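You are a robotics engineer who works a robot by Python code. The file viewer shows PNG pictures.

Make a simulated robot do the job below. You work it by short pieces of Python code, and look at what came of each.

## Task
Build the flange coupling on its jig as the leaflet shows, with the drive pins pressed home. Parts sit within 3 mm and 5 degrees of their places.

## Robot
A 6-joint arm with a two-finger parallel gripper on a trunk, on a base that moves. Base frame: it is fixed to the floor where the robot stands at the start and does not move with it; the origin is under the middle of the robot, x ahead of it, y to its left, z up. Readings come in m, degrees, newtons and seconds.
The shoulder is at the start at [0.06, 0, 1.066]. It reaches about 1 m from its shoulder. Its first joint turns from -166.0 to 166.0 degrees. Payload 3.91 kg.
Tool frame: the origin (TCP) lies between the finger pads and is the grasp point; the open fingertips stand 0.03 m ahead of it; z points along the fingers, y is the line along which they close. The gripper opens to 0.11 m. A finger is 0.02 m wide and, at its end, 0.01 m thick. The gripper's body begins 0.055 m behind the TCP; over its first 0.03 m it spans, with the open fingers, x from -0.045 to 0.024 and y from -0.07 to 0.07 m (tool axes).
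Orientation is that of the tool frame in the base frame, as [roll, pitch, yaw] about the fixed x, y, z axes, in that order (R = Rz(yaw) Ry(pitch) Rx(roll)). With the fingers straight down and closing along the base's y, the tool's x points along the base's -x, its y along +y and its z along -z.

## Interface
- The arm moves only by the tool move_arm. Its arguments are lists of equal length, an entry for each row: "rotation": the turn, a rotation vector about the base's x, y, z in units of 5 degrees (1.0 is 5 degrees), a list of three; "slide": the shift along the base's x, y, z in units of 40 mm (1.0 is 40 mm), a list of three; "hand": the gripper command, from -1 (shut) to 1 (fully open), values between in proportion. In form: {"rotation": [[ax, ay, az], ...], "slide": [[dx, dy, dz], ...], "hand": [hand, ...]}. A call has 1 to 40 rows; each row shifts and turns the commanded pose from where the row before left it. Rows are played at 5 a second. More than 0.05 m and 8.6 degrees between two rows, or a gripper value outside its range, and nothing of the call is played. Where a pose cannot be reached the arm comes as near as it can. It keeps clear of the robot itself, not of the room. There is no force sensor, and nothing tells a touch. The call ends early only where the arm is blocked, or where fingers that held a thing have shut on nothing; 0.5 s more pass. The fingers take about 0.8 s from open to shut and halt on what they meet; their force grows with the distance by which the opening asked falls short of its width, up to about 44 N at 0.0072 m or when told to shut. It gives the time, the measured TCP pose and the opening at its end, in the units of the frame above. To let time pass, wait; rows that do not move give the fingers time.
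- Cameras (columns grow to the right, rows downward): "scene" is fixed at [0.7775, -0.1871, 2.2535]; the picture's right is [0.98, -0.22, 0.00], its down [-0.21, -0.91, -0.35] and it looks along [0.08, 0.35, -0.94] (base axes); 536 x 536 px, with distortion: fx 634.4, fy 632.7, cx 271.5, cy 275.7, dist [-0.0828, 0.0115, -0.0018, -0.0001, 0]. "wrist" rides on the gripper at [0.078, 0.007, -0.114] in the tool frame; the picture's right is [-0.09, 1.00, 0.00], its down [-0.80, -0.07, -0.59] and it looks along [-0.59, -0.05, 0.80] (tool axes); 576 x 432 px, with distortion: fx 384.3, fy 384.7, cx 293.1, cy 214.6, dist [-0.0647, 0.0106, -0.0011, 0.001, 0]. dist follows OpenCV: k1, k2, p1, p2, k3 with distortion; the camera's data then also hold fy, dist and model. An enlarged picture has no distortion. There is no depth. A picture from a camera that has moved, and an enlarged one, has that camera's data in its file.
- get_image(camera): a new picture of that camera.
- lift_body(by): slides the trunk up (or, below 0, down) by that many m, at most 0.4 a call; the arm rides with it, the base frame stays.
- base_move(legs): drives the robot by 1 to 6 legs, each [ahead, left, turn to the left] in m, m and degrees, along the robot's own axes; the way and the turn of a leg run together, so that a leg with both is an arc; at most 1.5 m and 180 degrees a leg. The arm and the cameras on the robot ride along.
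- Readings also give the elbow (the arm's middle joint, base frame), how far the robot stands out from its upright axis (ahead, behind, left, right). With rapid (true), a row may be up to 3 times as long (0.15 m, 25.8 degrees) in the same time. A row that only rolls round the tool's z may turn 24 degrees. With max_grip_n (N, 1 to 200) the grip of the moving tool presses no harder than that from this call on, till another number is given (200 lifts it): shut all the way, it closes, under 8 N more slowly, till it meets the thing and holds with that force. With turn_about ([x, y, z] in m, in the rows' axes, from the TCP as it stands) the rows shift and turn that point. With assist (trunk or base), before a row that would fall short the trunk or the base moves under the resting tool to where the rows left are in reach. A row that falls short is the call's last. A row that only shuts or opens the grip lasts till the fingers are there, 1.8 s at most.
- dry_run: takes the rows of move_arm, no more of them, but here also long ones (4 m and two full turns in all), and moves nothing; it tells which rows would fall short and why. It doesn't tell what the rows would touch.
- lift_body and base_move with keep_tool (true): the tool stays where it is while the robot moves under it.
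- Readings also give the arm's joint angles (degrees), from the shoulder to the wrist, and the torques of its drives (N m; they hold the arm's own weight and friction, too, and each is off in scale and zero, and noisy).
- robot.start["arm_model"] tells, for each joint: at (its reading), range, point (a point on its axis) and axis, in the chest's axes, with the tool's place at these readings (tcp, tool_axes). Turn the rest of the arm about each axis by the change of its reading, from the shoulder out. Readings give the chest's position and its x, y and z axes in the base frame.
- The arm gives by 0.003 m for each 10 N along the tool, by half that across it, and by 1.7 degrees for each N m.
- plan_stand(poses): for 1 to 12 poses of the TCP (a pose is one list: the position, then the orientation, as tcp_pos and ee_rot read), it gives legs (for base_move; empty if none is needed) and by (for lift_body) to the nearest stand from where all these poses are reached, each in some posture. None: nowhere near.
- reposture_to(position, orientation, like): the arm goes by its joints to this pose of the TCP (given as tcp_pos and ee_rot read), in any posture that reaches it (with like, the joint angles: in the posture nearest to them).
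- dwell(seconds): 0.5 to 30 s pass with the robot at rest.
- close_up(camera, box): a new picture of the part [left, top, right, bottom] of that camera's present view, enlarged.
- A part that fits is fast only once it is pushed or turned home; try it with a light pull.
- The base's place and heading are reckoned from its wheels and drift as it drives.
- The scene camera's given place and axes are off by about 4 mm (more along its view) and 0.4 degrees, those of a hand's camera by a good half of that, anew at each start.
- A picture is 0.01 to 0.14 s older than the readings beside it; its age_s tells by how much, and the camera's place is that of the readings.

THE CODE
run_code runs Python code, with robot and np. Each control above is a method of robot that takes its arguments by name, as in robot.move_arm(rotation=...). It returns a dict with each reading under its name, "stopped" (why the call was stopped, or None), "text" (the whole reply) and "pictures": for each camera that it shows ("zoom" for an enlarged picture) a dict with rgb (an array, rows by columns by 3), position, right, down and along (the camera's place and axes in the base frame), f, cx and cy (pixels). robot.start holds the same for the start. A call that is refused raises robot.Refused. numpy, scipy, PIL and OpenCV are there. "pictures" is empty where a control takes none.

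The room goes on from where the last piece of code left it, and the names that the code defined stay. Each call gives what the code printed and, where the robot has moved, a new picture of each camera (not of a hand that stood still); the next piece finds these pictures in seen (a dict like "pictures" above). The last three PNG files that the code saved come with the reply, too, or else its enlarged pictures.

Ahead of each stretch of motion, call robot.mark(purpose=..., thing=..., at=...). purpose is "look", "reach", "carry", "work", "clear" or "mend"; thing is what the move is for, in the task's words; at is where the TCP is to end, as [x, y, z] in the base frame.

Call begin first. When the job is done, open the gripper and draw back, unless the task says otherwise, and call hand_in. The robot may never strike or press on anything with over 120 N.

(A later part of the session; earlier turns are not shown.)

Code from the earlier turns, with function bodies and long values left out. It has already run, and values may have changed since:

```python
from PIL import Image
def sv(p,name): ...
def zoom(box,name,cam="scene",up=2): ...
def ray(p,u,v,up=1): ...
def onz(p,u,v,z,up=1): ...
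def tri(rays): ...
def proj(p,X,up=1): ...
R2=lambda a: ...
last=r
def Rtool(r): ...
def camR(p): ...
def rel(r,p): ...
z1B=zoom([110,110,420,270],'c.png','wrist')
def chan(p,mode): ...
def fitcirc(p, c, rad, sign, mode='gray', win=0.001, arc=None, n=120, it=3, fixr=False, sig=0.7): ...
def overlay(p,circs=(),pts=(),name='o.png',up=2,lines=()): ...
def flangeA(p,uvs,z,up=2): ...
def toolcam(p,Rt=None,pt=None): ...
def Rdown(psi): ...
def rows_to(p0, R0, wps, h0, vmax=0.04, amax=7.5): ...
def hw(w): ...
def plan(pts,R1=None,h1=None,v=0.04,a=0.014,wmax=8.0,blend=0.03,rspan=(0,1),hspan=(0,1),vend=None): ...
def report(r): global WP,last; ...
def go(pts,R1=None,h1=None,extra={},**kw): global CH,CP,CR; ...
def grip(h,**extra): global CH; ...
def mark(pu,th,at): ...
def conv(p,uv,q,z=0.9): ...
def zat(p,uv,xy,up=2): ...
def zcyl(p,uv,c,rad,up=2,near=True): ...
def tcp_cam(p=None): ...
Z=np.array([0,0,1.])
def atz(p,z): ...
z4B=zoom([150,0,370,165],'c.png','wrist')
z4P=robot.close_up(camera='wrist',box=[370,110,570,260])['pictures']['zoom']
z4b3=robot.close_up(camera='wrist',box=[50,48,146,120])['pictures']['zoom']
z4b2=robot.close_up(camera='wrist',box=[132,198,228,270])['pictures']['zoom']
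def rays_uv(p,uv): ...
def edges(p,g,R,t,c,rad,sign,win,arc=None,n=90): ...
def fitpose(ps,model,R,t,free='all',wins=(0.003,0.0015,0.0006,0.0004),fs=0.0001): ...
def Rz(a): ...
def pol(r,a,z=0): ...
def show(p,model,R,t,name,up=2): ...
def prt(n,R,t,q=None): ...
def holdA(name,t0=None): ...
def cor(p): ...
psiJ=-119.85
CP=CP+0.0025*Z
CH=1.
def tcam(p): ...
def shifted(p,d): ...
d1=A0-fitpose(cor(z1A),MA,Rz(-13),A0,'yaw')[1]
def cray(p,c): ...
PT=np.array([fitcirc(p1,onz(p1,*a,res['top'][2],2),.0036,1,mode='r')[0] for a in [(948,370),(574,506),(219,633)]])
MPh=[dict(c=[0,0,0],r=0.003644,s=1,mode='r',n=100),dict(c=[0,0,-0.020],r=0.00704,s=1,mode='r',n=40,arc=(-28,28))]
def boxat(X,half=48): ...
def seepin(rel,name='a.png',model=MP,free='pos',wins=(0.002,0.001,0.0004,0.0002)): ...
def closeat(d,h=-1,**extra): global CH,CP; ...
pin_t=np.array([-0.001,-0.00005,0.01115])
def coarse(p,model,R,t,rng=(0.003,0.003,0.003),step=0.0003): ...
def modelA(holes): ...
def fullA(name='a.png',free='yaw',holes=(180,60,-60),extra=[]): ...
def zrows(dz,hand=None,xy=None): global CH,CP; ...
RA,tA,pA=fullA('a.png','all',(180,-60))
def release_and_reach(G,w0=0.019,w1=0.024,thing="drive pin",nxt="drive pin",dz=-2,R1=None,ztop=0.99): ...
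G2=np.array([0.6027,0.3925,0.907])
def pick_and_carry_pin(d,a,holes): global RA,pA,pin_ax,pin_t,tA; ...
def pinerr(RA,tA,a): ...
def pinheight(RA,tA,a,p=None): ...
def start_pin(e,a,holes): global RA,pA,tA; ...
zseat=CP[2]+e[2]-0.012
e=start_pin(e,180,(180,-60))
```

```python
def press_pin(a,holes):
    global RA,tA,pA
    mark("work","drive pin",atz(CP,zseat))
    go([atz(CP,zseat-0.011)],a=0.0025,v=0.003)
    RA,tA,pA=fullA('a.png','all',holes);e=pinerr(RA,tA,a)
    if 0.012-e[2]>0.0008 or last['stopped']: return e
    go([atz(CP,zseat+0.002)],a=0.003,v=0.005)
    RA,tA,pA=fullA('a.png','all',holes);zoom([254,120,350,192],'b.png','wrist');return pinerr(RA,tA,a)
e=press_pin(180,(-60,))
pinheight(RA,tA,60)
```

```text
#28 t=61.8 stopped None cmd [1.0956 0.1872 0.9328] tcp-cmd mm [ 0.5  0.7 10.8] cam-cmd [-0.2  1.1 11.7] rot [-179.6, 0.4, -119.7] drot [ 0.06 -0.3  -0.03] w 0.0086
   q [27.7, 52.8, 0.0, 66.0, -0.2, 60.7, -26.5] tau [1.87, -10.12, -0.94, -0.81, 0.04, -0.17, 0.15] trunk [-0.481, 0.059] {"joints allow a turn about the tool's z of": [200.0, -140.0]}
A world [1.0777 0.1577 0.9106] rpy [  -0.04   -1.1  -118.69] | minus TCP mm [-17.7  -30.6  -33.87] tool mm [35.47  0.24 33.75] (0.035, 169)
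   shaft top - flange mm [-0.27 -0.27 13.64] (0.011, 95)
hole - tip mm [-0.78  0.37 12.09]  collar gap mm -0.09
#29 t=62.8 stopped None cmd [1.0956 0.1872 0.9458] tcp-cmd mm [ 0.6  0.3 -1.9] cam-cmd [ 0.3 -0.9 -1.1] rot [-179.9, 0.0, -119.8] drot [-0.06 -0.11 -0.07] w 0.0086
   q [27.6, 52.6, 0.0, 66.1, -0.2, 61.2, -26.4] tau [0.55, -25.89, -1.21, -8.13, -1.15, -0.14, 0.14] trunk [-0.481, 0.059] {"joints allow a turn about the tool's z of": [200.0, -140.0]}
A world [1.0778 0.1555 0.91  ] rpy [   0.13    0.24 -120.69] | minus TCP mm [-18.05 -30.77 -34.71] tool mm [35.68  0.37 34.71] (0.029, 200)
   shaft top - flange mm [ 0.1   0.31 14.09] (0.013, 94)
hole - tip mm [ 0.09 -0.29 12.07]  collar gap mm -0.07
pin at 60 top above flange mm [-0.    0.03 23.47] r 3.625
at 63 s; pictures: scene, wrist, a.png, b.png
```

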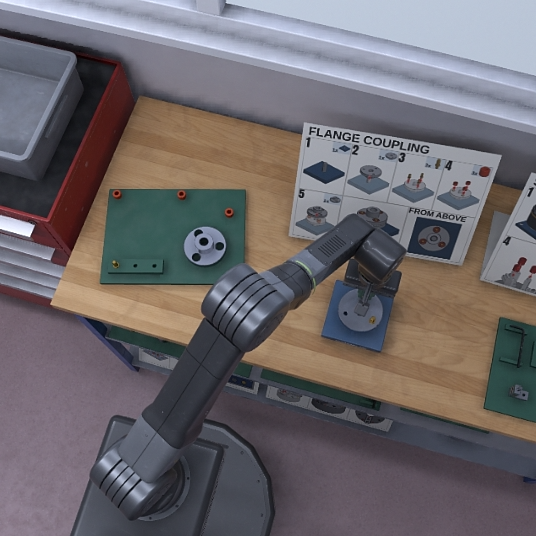

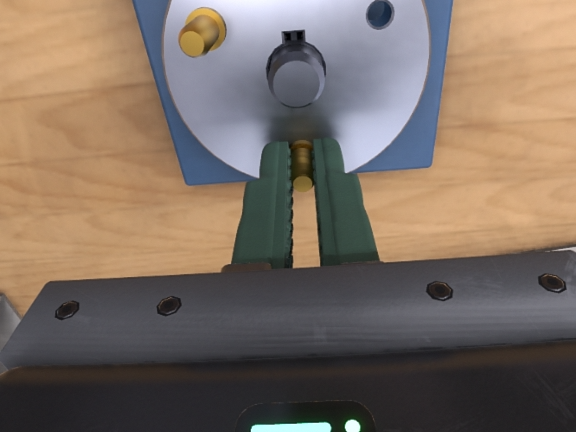

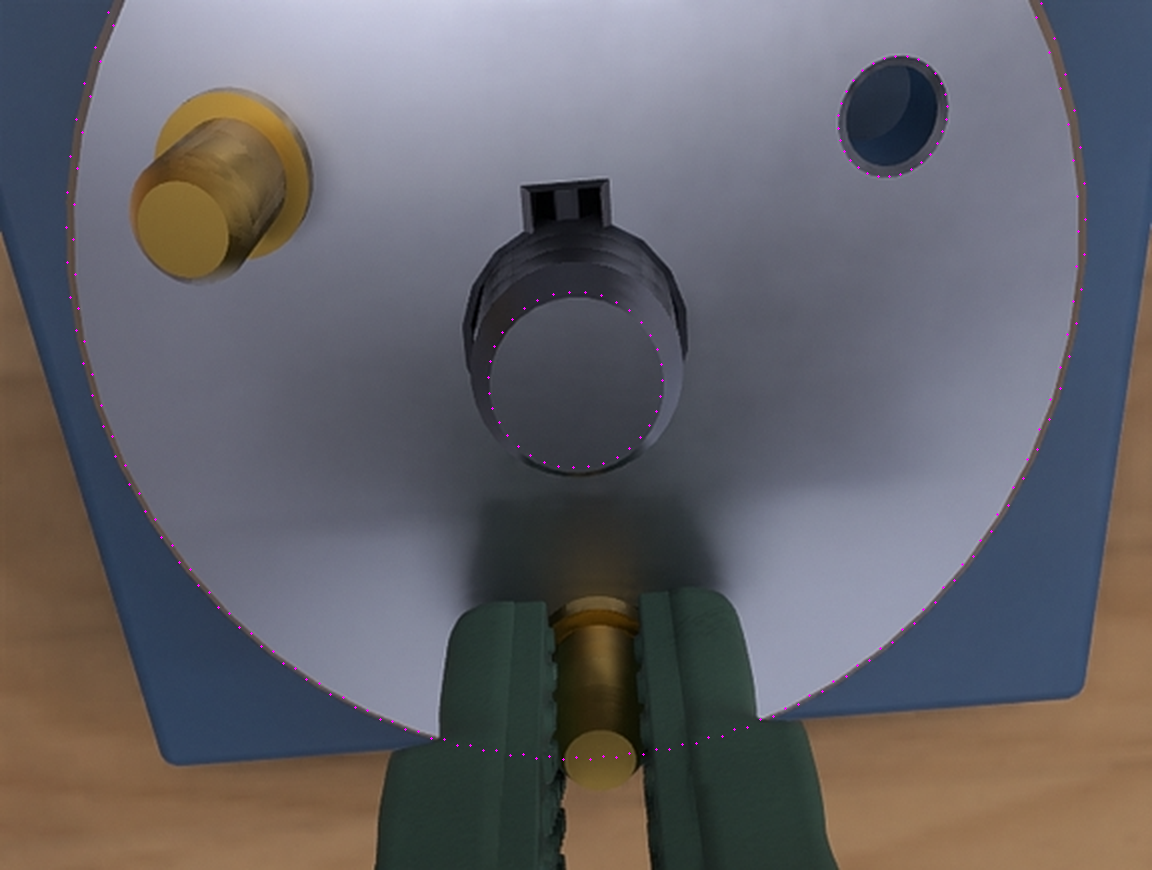

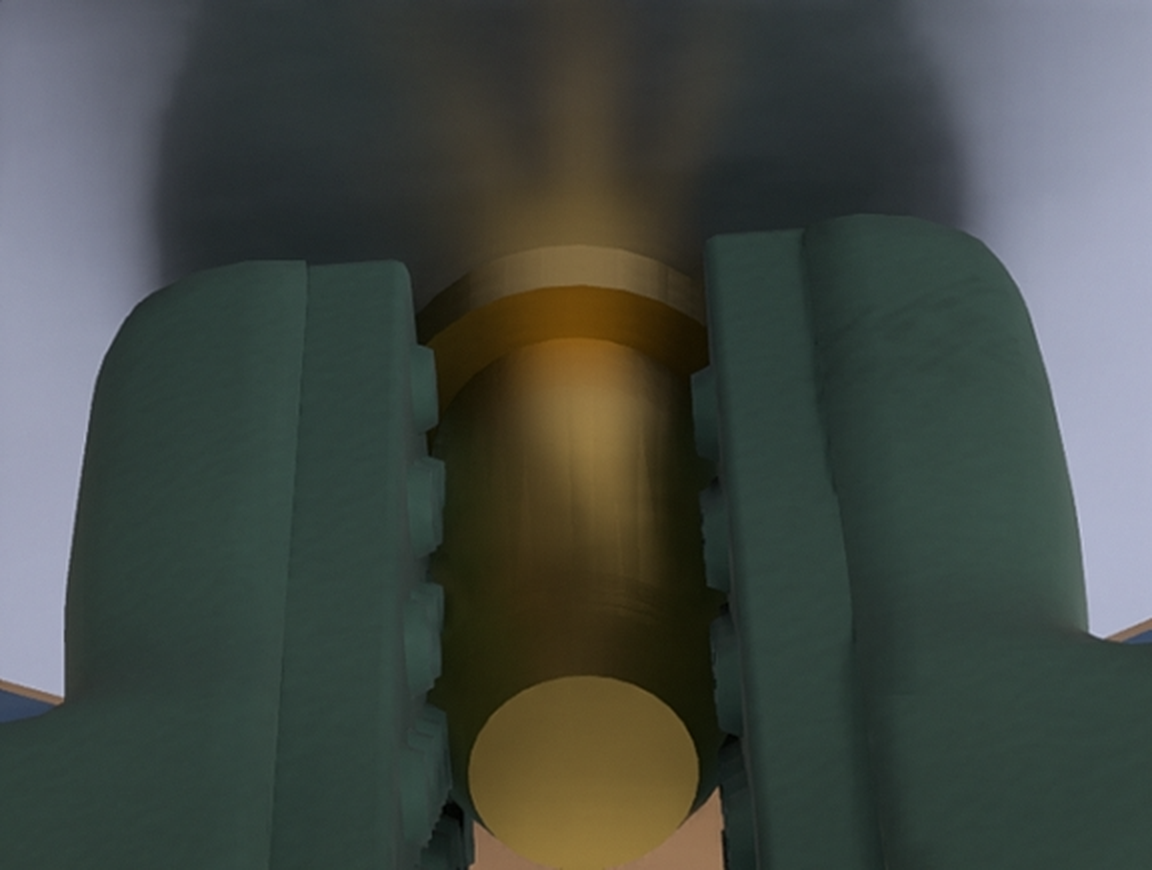

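```python
G1=np.array([0.6024-0.0437,0.3925+0.0108,0.9074])
release_and_reach(G1)
Rp,tp,p=seepin([0,0,-0.0114]);
```

```text
#30 t=63.5 stopped None cmd [1.0956 0.1872 0.9438] tcp-cmd mm [ 1.5 -0.1 -1. ] cam-cmd [-0.  -0.3 -0.1] rot [-180.0, 0.0, -119.8] drot [-0.13 -0.03 -0.08] w 0.0194
   q [27.7, 52.7, 0.0, 66.1, -0.1, 61.1, -26.5] tau [0.17, -24.27, -1.34, -7.31, -0.94, -0.08, 0.21] trunk [-0.481, 0.059] {"joints allow a turn about the tool's z of": [200.0, -140.0]}
#31 t=68.6 stopped None cmd [0.5587 0.4033 0.9074] tcp-cmd mm [ 0.8  0.1 -0.6] cam-cmd [ 1.5  0.3 -0.1] rot [-179.8, 0.0, -119.8] drot [-0.24 -0.22 -0.04] w 0.0234
   q [-35.8, 45.7, 0.0, 89.3, -0.4, 45.2, 37.2] tau [0.29, -20.64, -0.56, -5.85, -0.55, -0.15, 0.14] trunk [-0.481, 0.059] {"joints allow a turn about the tool's z of": [130.0, -210.0]}
pin world [0.5587 0.4028 0.8957] rpy [   0.      0.   -119.89] | minus TCP mm [ -1.49  -0.8  -11.62] tool mm [ 1.42  0.96 11.62] (0.016, 180)
at 69 s; pictures: scene, wrist, a.png
```

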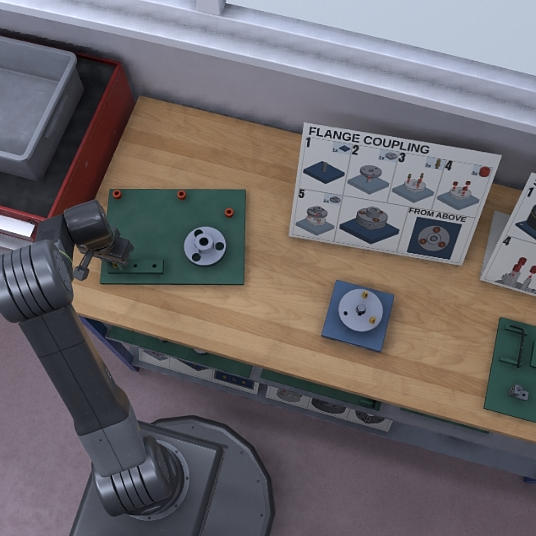

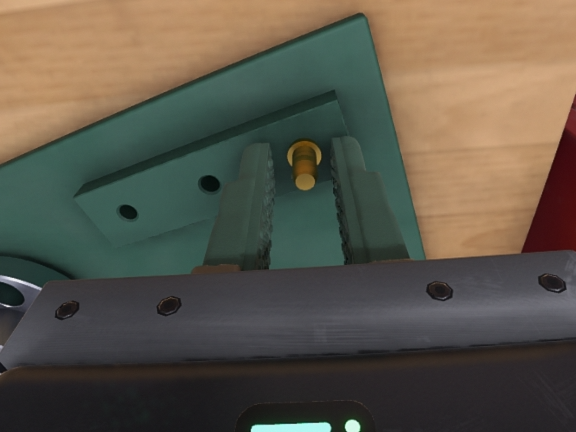

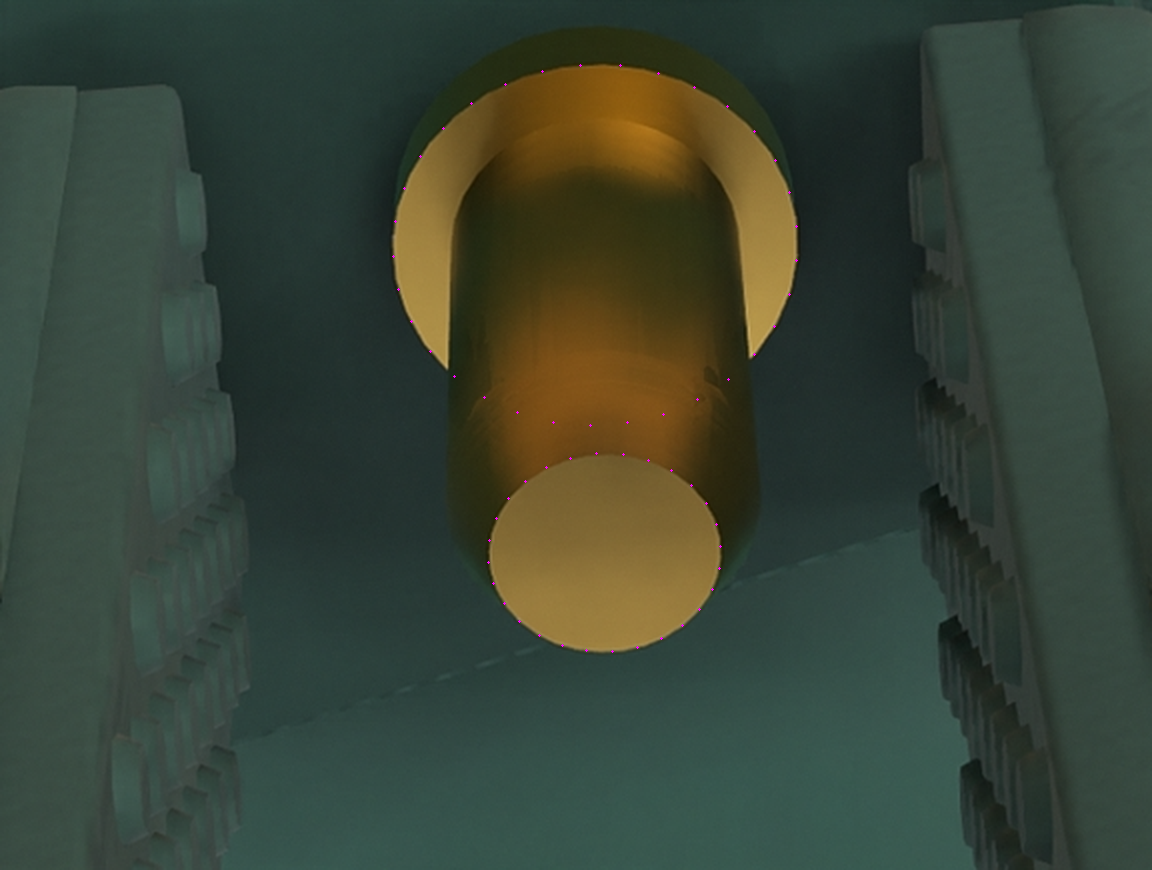

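```python
psiF=-120.4
e=pick_and_carry_pin([-0.0011,-0.0004,-0.0002],-60,(-60,))
```

```text
#32 t=70.0 stopped None cmd [0.5576 0.4029 0.9072] tcp-cmd mm [ 1.6  1.1 -0.9] cam-cmd [ 1.8  0.6 -0.3] rot [-179.6, 0.0, -119.8] drot [-0.16 -0.24  0.  ] w 0.0085
   q [-35.8, 45.7, 0.0, 89.3, -0.4, 45.1, 37.3] tau [0.69, -20.67, -0.98, -5.97, -0.69, 0.0, 0.13] trunk [-0.481, 0.059] {"joints allow a turn about the tool's z of": [130.0, -210.0]}
pin world [0.5591 0.403  0.8954] rpy [   0.      0.   -119.85] | minus TCP mm [ -0.22  -0.41 -11.49] tool mm [ 0.46  0.04 11.49] (0.012, 132)
#33 t=75.6 stopped None cmd [1.0436 0.1572 0.9605] tcp-cmd mm [ 0.7 -1.1 -1. ] cam-cmd [ 2.1 -1.1  0.3] rot [-179.8, -0.1, -119.7] drot [-0.07 -0.   -0.04] w 0.0085
   q [27.5, 45.2, 0.0, 78.1, -0.2, 56.7, -26.2] tau [0.05, -22.0, -0.59, -7.68, -0.8, 0.01, 0.17] trunk [-0.481, 0.059] {"joints allow a turn about the tool's z of": [190.0, -140.0]}
A world [1.079  0.157  0.9105] rpy [   0.      0.   -120.51] | minus TCP mm [ 33.4    0.92 -50.28] tool mm [-17.49 -28.47  50.28] (0.039, 259)
   shaft top - flange mm [-0.2   0.1  14.39] (0.015, 56)
hole - tip mm [-1.19  1.57 -3.8 ]  collar gap mm 15.8
at 76 s; pictures: scene, wrist, c.png, a.png, b.png
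```

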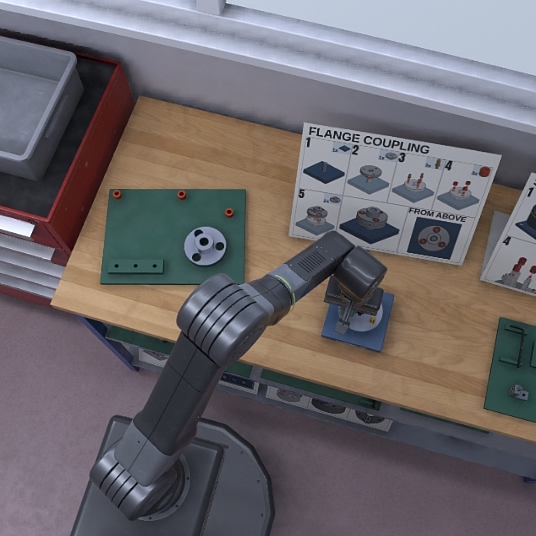

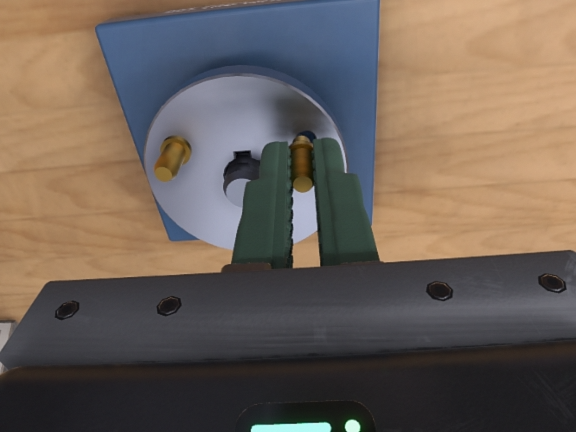

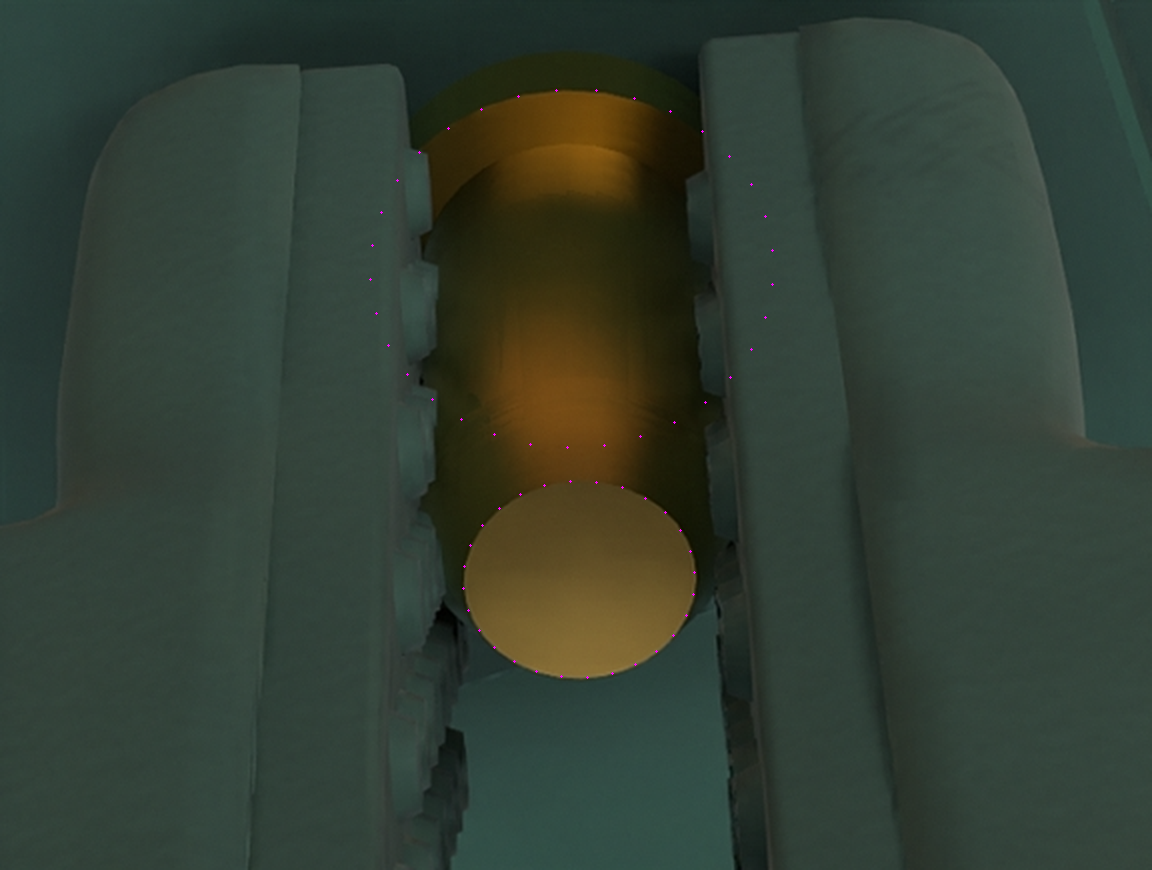

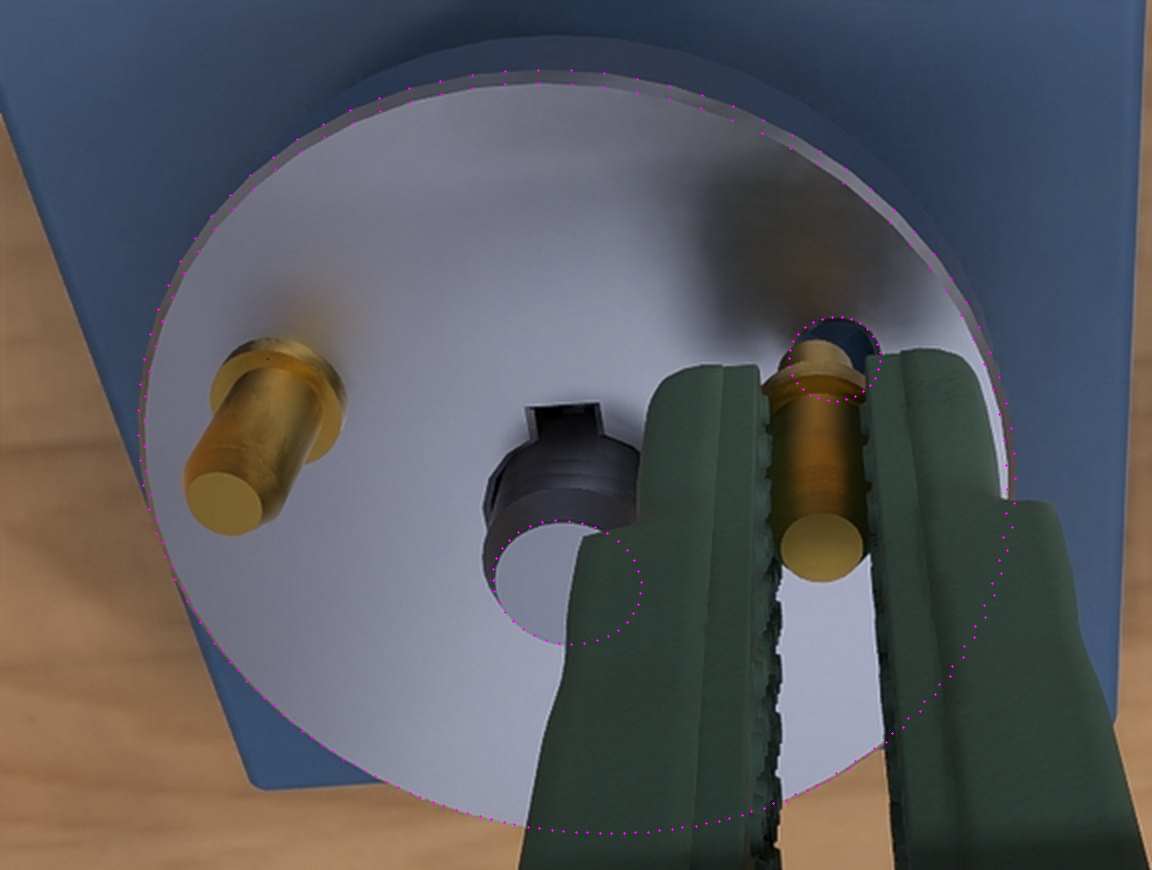

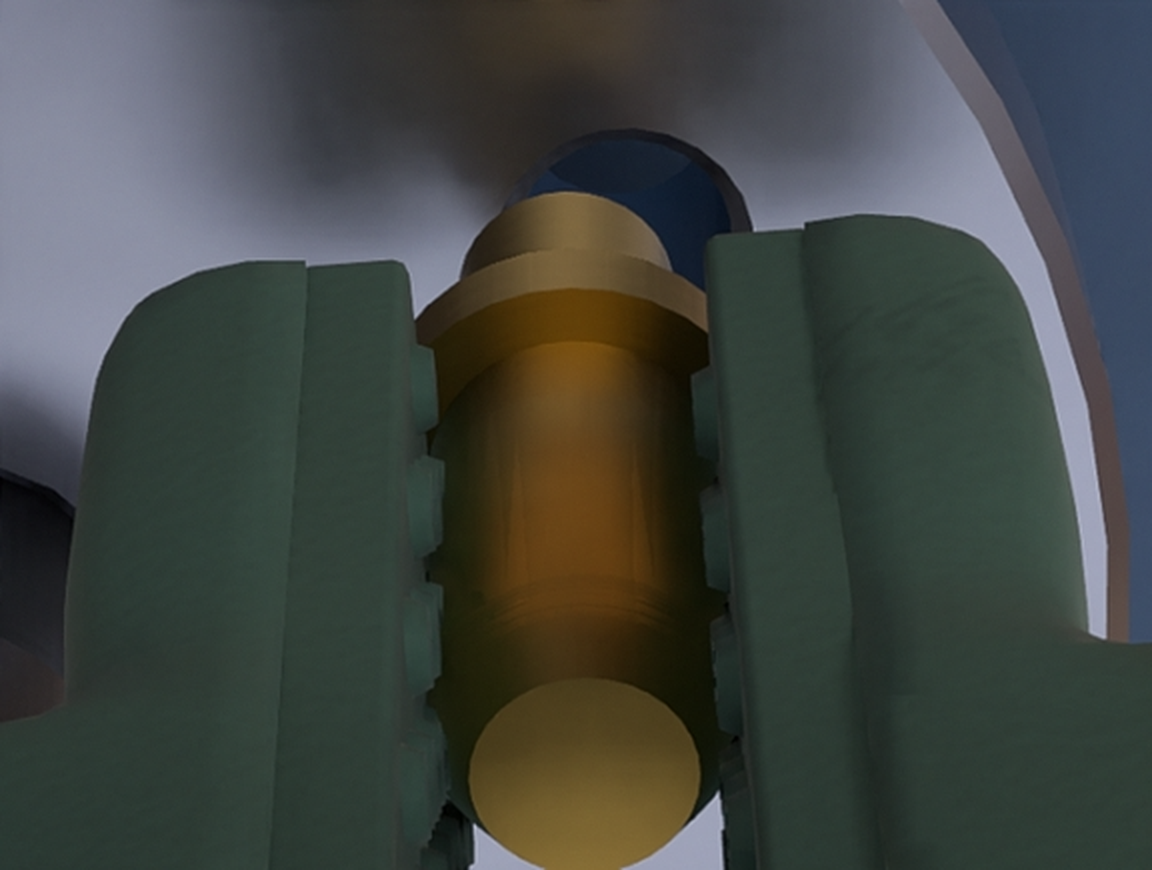

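```python
PINTOP=lambda a:dict(c=pol(0.035,a,0.0233),r=0.00363,s=1,mode='rb',n=50)
zseat=CP[2]+e[2]-0.012;print(zseat)
go([CP+[e[0],e[1],-0.002]],a=0.003,v=0.003)
RA,tA,pA=fullA('a.png','yaw',(-60,),[PINTOP(60)]);e=pinerr(RA,tA,-60)
if np.linalg.norm(e[:2])<0.0013:
    zseat=CP[2]+e[2]-0.012;print(zseat)
    go([CP+[e[0]*.7,e[1]*.7,-0.001],CP+[e[0]*.7,e[1]*.7,e[2]-0.005]],blend=0.001,a=0.002,v=0.003)
    RA,tA,pA=fullA('a.png','all',(-60,),[PINTOP(60)]);e=pinerr(RA,tA,-60)
zoom([254,120,350,192],'b.png','wrist');
```

```text
0.9447028054672642
#34 t=76.4 stopped None cmd [1.0424 0.1588 0.9585] tcp-cmd mm [ 2.5 -1.3 -0.5] cam-cmd [ 2.4 -2.5  0.8] rot [-179.8, -0.1, -119.7] drot [-0.11 -0.02  0.09] w 0.0085
   q [27.2, 45.3, 0.0, 78.1, -0.2, 56.6, -26.0] tau [-0.22, -21.47, -1.33, -6.77, -0.78, 0.01, 0.23] trunk [-0.481, 0.059] {"joints allow a turn about the tool's z of": [190.0, -140.0]}
A world [1.0789 0.1554 0.9105] rpy [   0.      0.   -120.65] | minus TCP mm [ 34.2   -0.88 -48.81] tool mm [-16.28 -30.06  48.83] (0.053, 305)
   shaft top - flange mm [-0.18  0.17 14.38] (0.01, 59)
hole - tip mm [-0.41 -0.12 -2.32]  collar gap mm 14.32
0.9441762113065691
#35 t=77.5 stopped None cmd [1.0421 0.1587 0.9512] tcp-cmd mm [ 1.1 -0.7  0.8] cam-cmd [ 1.1 -0.2  0.8] rot [-179.8, -0.1, -119.7] drot [-0.11 -0.01  0.01] w 0.0085
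   q [27.2, 45.8, 0.0, 78.4, -0.2, 55.7, -26.0] tau [0.12, -19.74, -0.95, -6.21, -0.61, -0.29, 0.2] trunk [-0.481, 0.059] {"joints allow a turn about the tool's z of": [190.0, -140.0]}
A world [1.0781 0.1572 0.9093] rpy [   0.14    0.15 -120.97] | minus TCP mm [ 34.85  -1.3  -42.7 ] tool mm [-16.28 -30.83  42.71] (0.044, 290)
   shaft top - flange mm [ 0.07  0.11 14.48] (0.012, 63)
hole - tip mm [ 0.26 -0.34  3.67]  collar gap mm 8.33
at 78 s; pictures: scene, wrist, a.png, b.png
```

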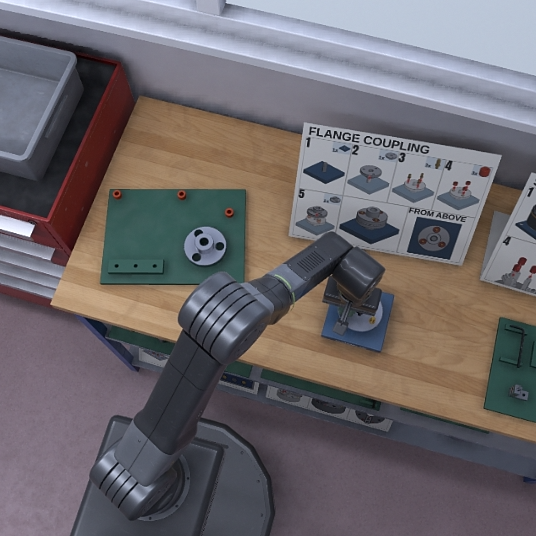

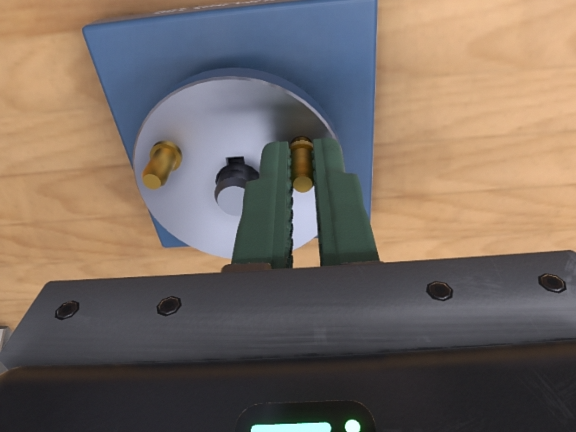

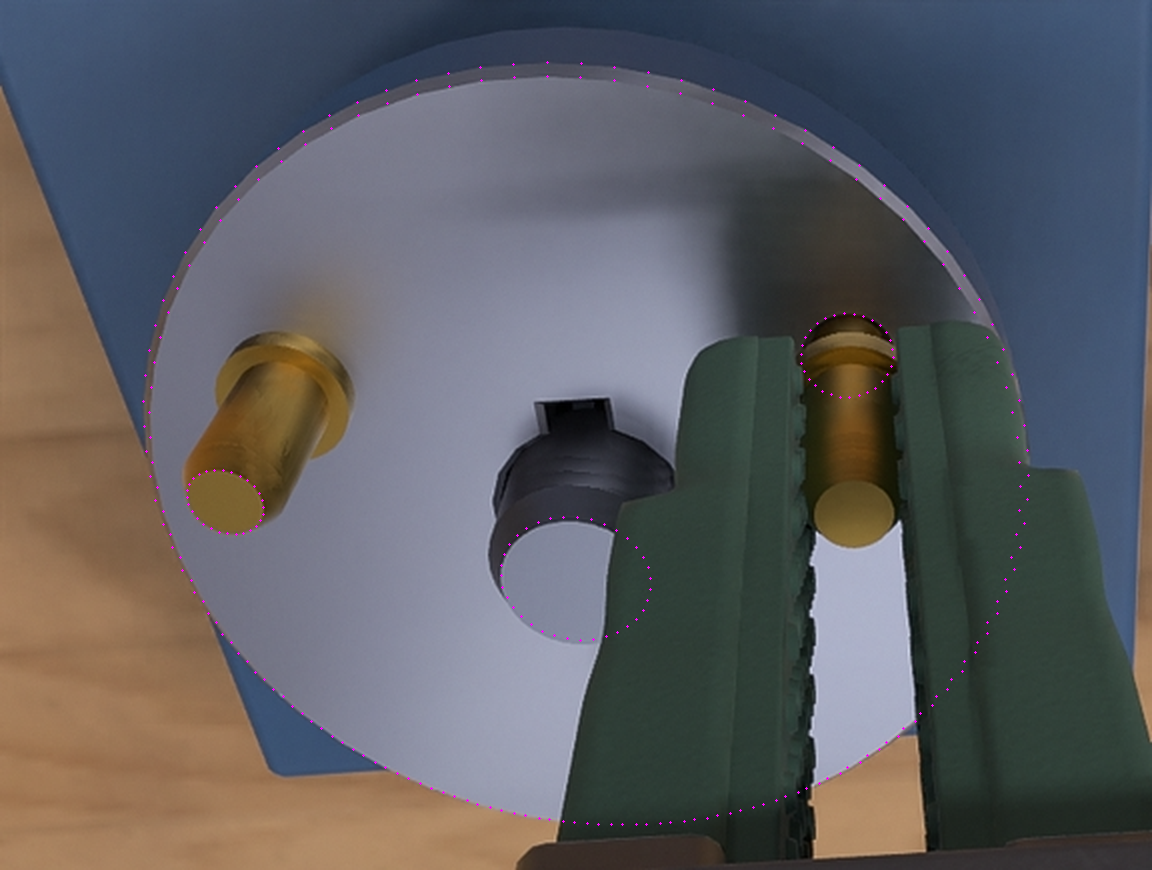

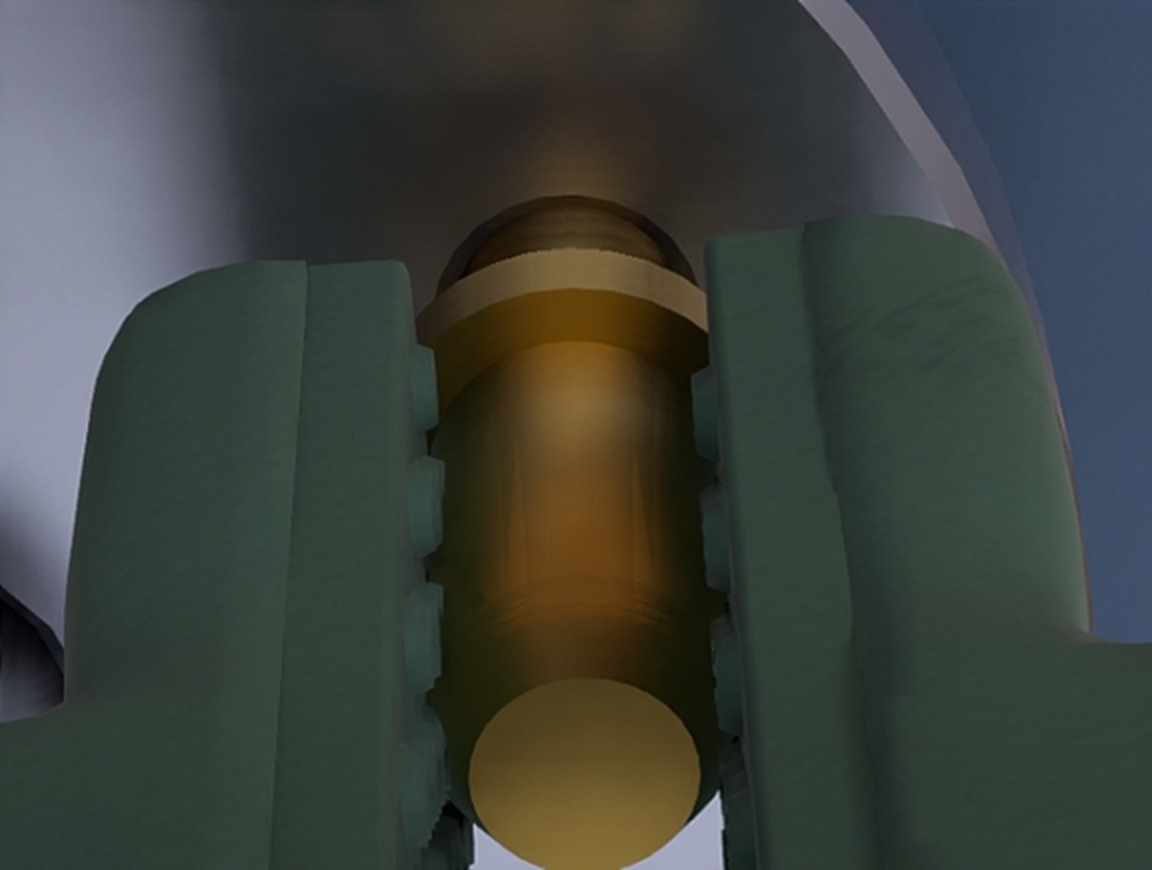

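```python
mark("work","drive pin",atz(CP,zseat))
go([atz(CP+[0,-0.0005,0],zseat-0.0112)],a=0.0025,v=0.003)
psiF=-120.5
RA,tA,pA=fullA('a.png','all',(),[PINTOP(60)]);e=pinerr(RA,tA,-60)
if 0.012-e[2]<0.0008 and not last['stopped']:
    go([atz(CP,zseat+0.002)],a=0.003,v=0.005)
    RA,tA,pA=fullA('a.png','all',(),[PINTOP(60)]);e=pinerr(RA,tA,-60)
zoom([254,120,350,192],'b.png','wrist')
Image.fromarray(np.hstack([z4b3['rgb'],z4b2['rgb']]).astype(np.uint8)).save('c.png')
```

```text
#36 t=79.1 stopped None cmd [1.0421 0.1582 0.933 ] tcp-cmd mm [1.1 0.2 9.9] cam-cmd [ 0.2 -0.1 10.7] rot [-179.8, 0.1, -119.7] drot [-0.08 -0.19  0.14] w 0.0085
   q [27.1, 46.8, 0.0, 78.6, -0.3, 54.3, -25.9] tau [1.29, -8.5, -1.15, -0.75, 0.56, -0.39, 0.17] trunk [-0.481, 0.059] {"joints allow a turn about the tool's z of": [190.0, -140.0]}
A world [1.0772 0.1568 0.9098] rpy [   0.07    0.01 -121.11] | minus TCP mm [ 34.89  -1.3  -33.84] tool mm [-16.15 -30.83  33.95] (0.04, 243)
   shaft top - flange mm [ 0.34  0.24 14.07] (0.011, 62)
hole - tip mm [ 0.16 -0.27 12.61]  collar gap mm -0.61
#37 t=80.4 stopped None cmd [1.0421 0.1582 0.9462] tcp-cmd mm [ 2.2 -0.8 -2.3] cam-cmd [ 1.1 -1.1 -1.3] rot [-179.9, 0.0, -119.7] drot [-0.06 -0.06  0.04] w 0.0085
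   q [27.2, 46.4, 0.0, 78.8, -0.2, 54.6, -25.9] tau [-0.78, -24.36, -1.22, -6.53, -0.7, 0.56, 0.27] trunk [-0.481, 0.059] {"joints allow a turn about the tool's z of": [190.0, -140.0]}
A world [1.0781 0.1559 0.9103] rpy [  -0.75   -0.43 -121.02] | minus TCP mm [ 34.9   -1.2  -34.54] tool mm [-16.32 -30.83  34.57] (0.042, 248)
   shaft top - flange mm [-0.37  0.17 13.85] (0.014, 60)
hole - tip mm [ 0.27 -0.25 12.48]  collar gap mm -0.48
at 80 s; pictures: scene, wrist, a.png, b.png, c.png
```

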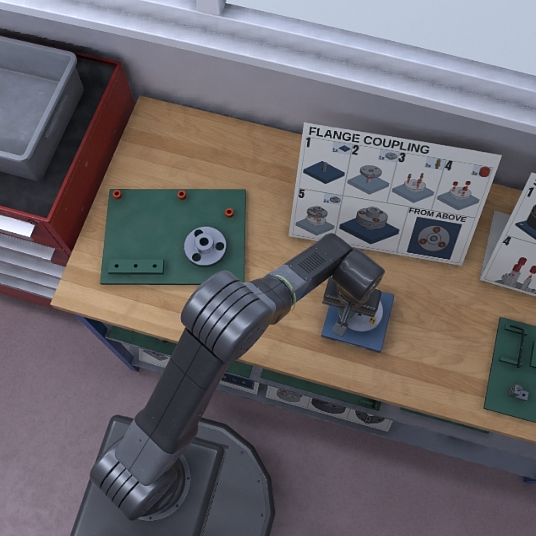

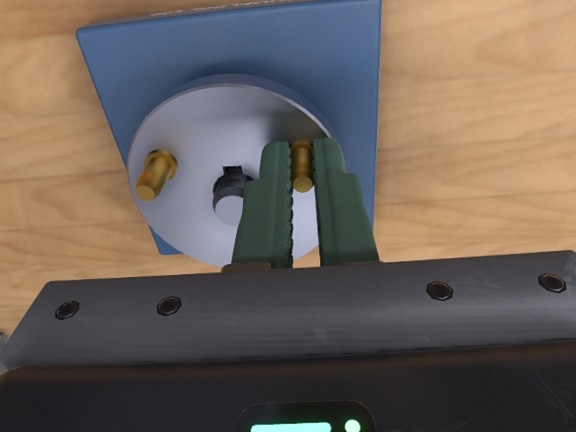

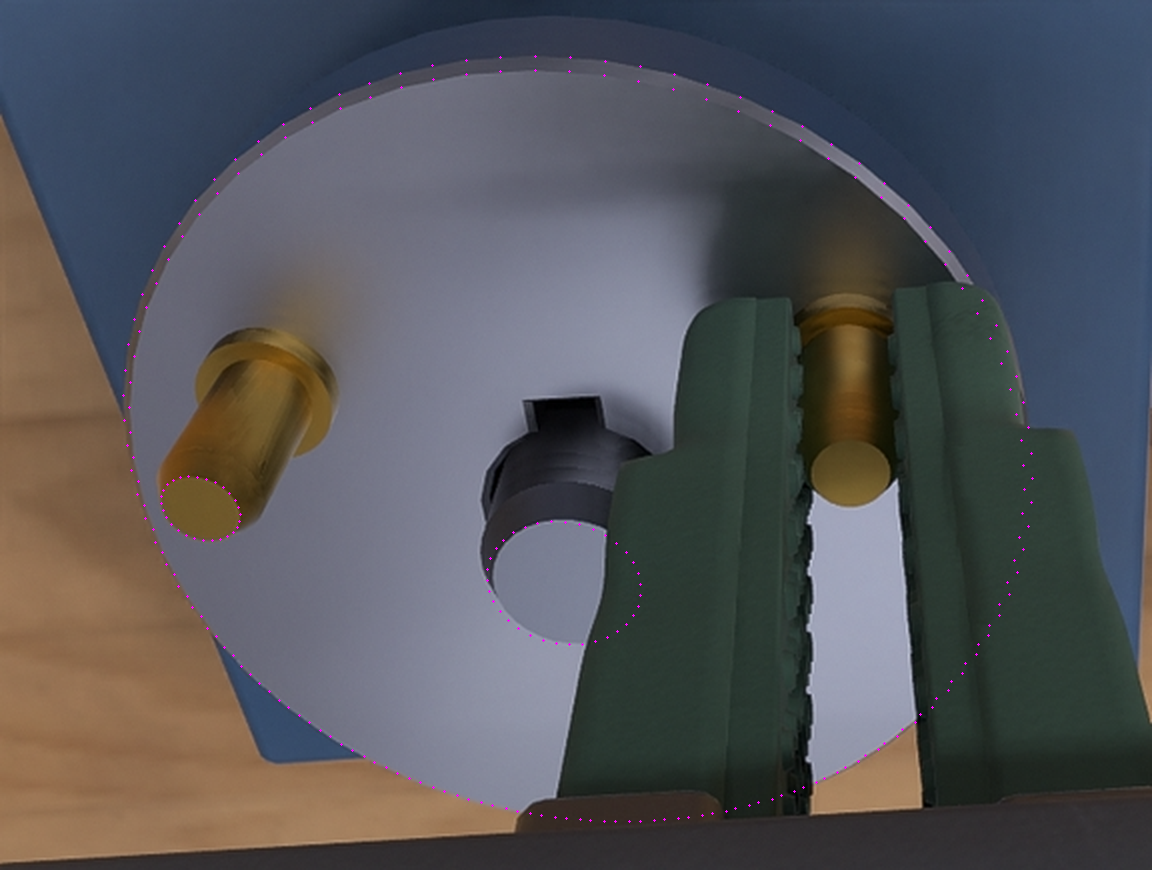

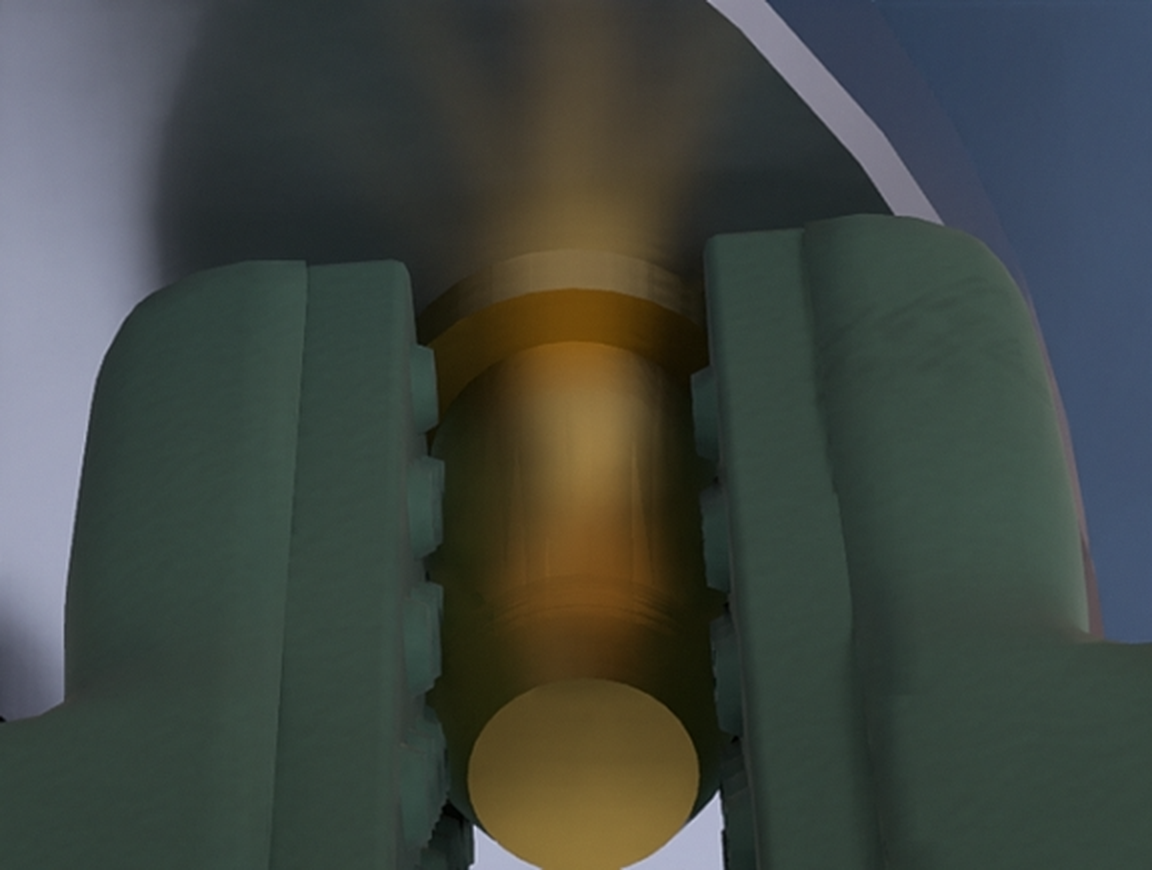

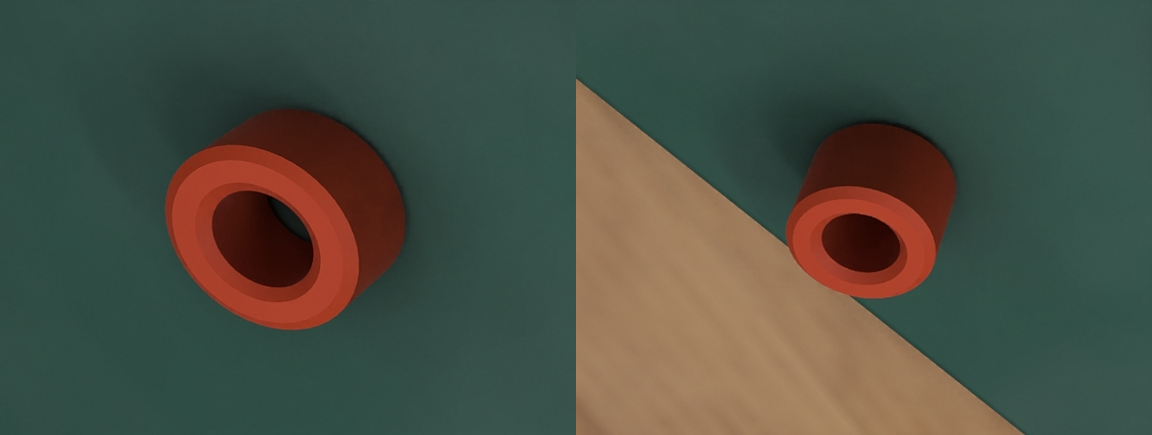

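```python
M3=[dict(c=x-PT[1],r=0.003644,s=1,mode='r',n=60) for x in PT[1:]]+[dict(c=PT[2]-PT[1]-0.02*Z,r=0.00704,s=1,mode='r',n=60,arc=(-90,90))]
t=coarse(cor(z4P),M3,np.eye(3),PT[1]);R,t,q=fitpose(cor(z4P),M3,np.eye(3),t,'pos',wins=(0.0005,0.0003));d4=PT[1]-t;print(d4,q)
v1=shifted(cor(z1B),d1);b3=shifted(cor(z4b3),d4);b2=shifted(cor(z4b2),d4);vB=shifted(cor(z4B),d4)
BU={}
for nm,p,uv,uv1 in [(3,b3,(262,238),(214,639)),(2,b2,(861-576,242),(588,651))]:
    X,e_=tri([ray(p,*uv),ray(v1,*uv1,2)])
    for it in range(2):
        ca=fitcirc(p,onz(p,*uv,X[2]),0.0052,-1,mode='r');cb=fitcirc(v1,onz(v1,*uv1,X[2],2),0.0052,-1,mode='r');X,e_=tri([cray(p,ca[0]),cray(v1,cb[0])])
    co=fitcirc(p,X,0.010,1,mode='r',win=0.0005)
    print(nm,X,e_,ca[1],cb[1],co);BU[nm]=X
    print('  top ring',fitcirc(p,X+0.001*Z,0.009,1,mode='r',win=0.0004,it=1),'bottom',zcyl(p,(345,124) if nm==3 else (300,124),X,0.010,1))
BU[1]=fitcirc(v1,onz(v1,1054,527,BU[2][2],2),0.0052,-1,mode='r')[0];print(BU)
# flange B
for uv,uv1 in [((890,342),(211,273)),((474,632),(309,449))]: print(tri([ray(vB,*uv,2),ray(v1,*uv1,2)]))
for z in (0.8745,0.8765):
    o=fitcirc(vB,onz(vB,580,370,z,2),0.049,1,win=0.003,it=5);hs=[fitcirc(vB,onz(vB,*uv,z,2),0.0113,-1,win=0.002,it=4) for uv in [(890,342),(474,632),(376,95)]]
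    print(o,[(round(h[1]*1e3,2),round(np.linalg.norm(h[0]-o[0])*1e3,2),round(np.degrees(np.arctan2(*(h[0]-o[0])[1::-1])),2)) for h in hs])
```

```text
[-0.0005 -0.0012  0.0004] (0.016, 180)
3 [0.8447 0.4755 0.8751] [np.float64(0.000113565678945197), np.float64(0.00011356567894511488)] 0.005239162399617176 0.005162604664403578 (array([0.8447, 0.4757, 0.8751]), np.float64(0.01002018576819737), np.float64(1.5389758443026466e-06), 120)
  top ring (array([0.8448, 0.4758, 0.8761]), np.float64(0.008798168109612868), np.float64(8.794369990267926e-06), 66) bottom [0.8453 0.4656 0.8612]
2 [0.7421 0.5502 0.875 ] [np.float64(0.00014581246351097805), np.float64(0.00014581246351113637)] 0.005245506443985975 0.005179083465911731 (array([0.7421, 0.5504, 0.875 ]), np.float64(0.010029959763103124), np.float64(1.3136612436028504e-05), 100)
  top ring (array([0.742 , 0.5505, 0.876 ]), np.float64(0.008927540800017538), np.float64(2.993832769227888e-05), 50) bottom [0.7479 0.5421 0.8617]
{3: array([0.8447, 0.4755, 0.8751]), 2: array([0.7421, 0.5502, 0.875 ]), 1: array([0.5876, 0.5897, 0.875 ])}
(array([0.7452, 0.3766, 0.8778]), [np.float64(0.00013098901405457744), np.float64(0.00013098901405458598)])
(array([0.7623, 0.4348, 0.8784]), [np.float64(0.00012209599827470884), np.float64(0.00012209599827471462)])
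(array([0.77  , 0.4023, 0.8745]), np.float64(0.04987953111143026), np.float64(2.6449745464722507e-05), 91) [(np.float64(11.23), np.float64(35.67), np.float64(-136.19)), (np.float64(11.22), np.float64(35.65), np.float64(103.79)), (np.float64(11.25), np.float64(35.63), np.float64(-16.17))]
(array([0.7702, 0.4017, 0.8765]), np.float64(0.04945123154631777), np.float64(2.6297015133194823e-05), 91) [(np.float64(11.13), np.float64(35.36), np.float64(-136.19)), (np.float64(11.12), np.float64(35.35), np.float64(103.78)), (np.float64(11.15), np.float64(35.32), np.float64(-16.17))]
at 80 s; pictures: none, as the robot has not moved
```

```python
MBu=[dict(c=[0,0,-0.0012],r=0.0052,s=-1,mode='r',n=100),dict(c=[0,0,-0.0012],r=0.0100,s=1,mode='r',n=140)]
def seebush(rel,name='a.png',free='pos',rng=(0.003,0.003,0.0021)):
    T,Rt=tcp_cam();X=T+np.array(rel);p=zoom(boxat(X-0.008*Z,60),name,'wrist');psi=np.degrees(np.arctan2(Rt[1,0],Rt[0,0]))
    t=coarse(cor(p),MBu,Rz(psi),X,rng,0.0002)
    R,t,q=fitpose(cor(p),MBu,Rz(psi),t,free,wins=(0.0005,0.0003,0.0002));prt('bush',R,t,q);show(cor(p),MBu+[dict(c=[0,0,-0.0148],r=0.01)],R,t,name);return R,t,p
release_and_reach(atz(BU[3]+[0.0007,0,0],0.8935),w1=0.036,nxt="red bush",R1=Rdown(-105))
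Rb,tb,p=seebush([0,0,-0.0175]);
```

```text
#38 t=81.0 stopped None cmd [1.0421 0.1582 0.9442] tcp-cmd mm [0.1 0.1 0.6] cam-cmd [-0.3 -0.1  2.1] rot [-179.9, 0.0, -119.7] drot [-0.13 -0.17  0.06] w 0.0194
   q [27.1, 46.3, 0.0, 79.0, -0.2, 54.5, -25.9] tau [0.45, -21.55, -1.35, -7.31, -0.68, -0.02, 0.19] trunk [-0.481, 0.059] {"joints allow a turn about the tool's z of": [190.0, -140.0]}
#39 t=85.1 stopped None cmd [0.8454 0.4755 0.8935] tcp-cmd mm [-0.3 -0.4 -1.6] cam-cmd [ 0.2 -1.2  0.4] rot [-180.0, 0.2, -104.9] drot [ 0.14 -0.03  0.06] w 0.0355
   q [-7.5, 59.9, 0.0, 60.4, 0.0, 59.3, -6.1] tau [0.01, -26.37, -1.0, -7.5, -0.76, -0.05, 0.14] trunk [-0.481, 0.059] {"joints allow a turn about the tool's z of": [170.0, -160.0]}
bush world [0.8456 0.4762 0.8767] rpy [   0.      0.   -104.94] | minus TCP mm [ -0.     1.83 -17.22] tool mm [-1.72  0.47 17.22] (0.022, 240)
at 85 s; pictures: scene, wrist, a.png
```

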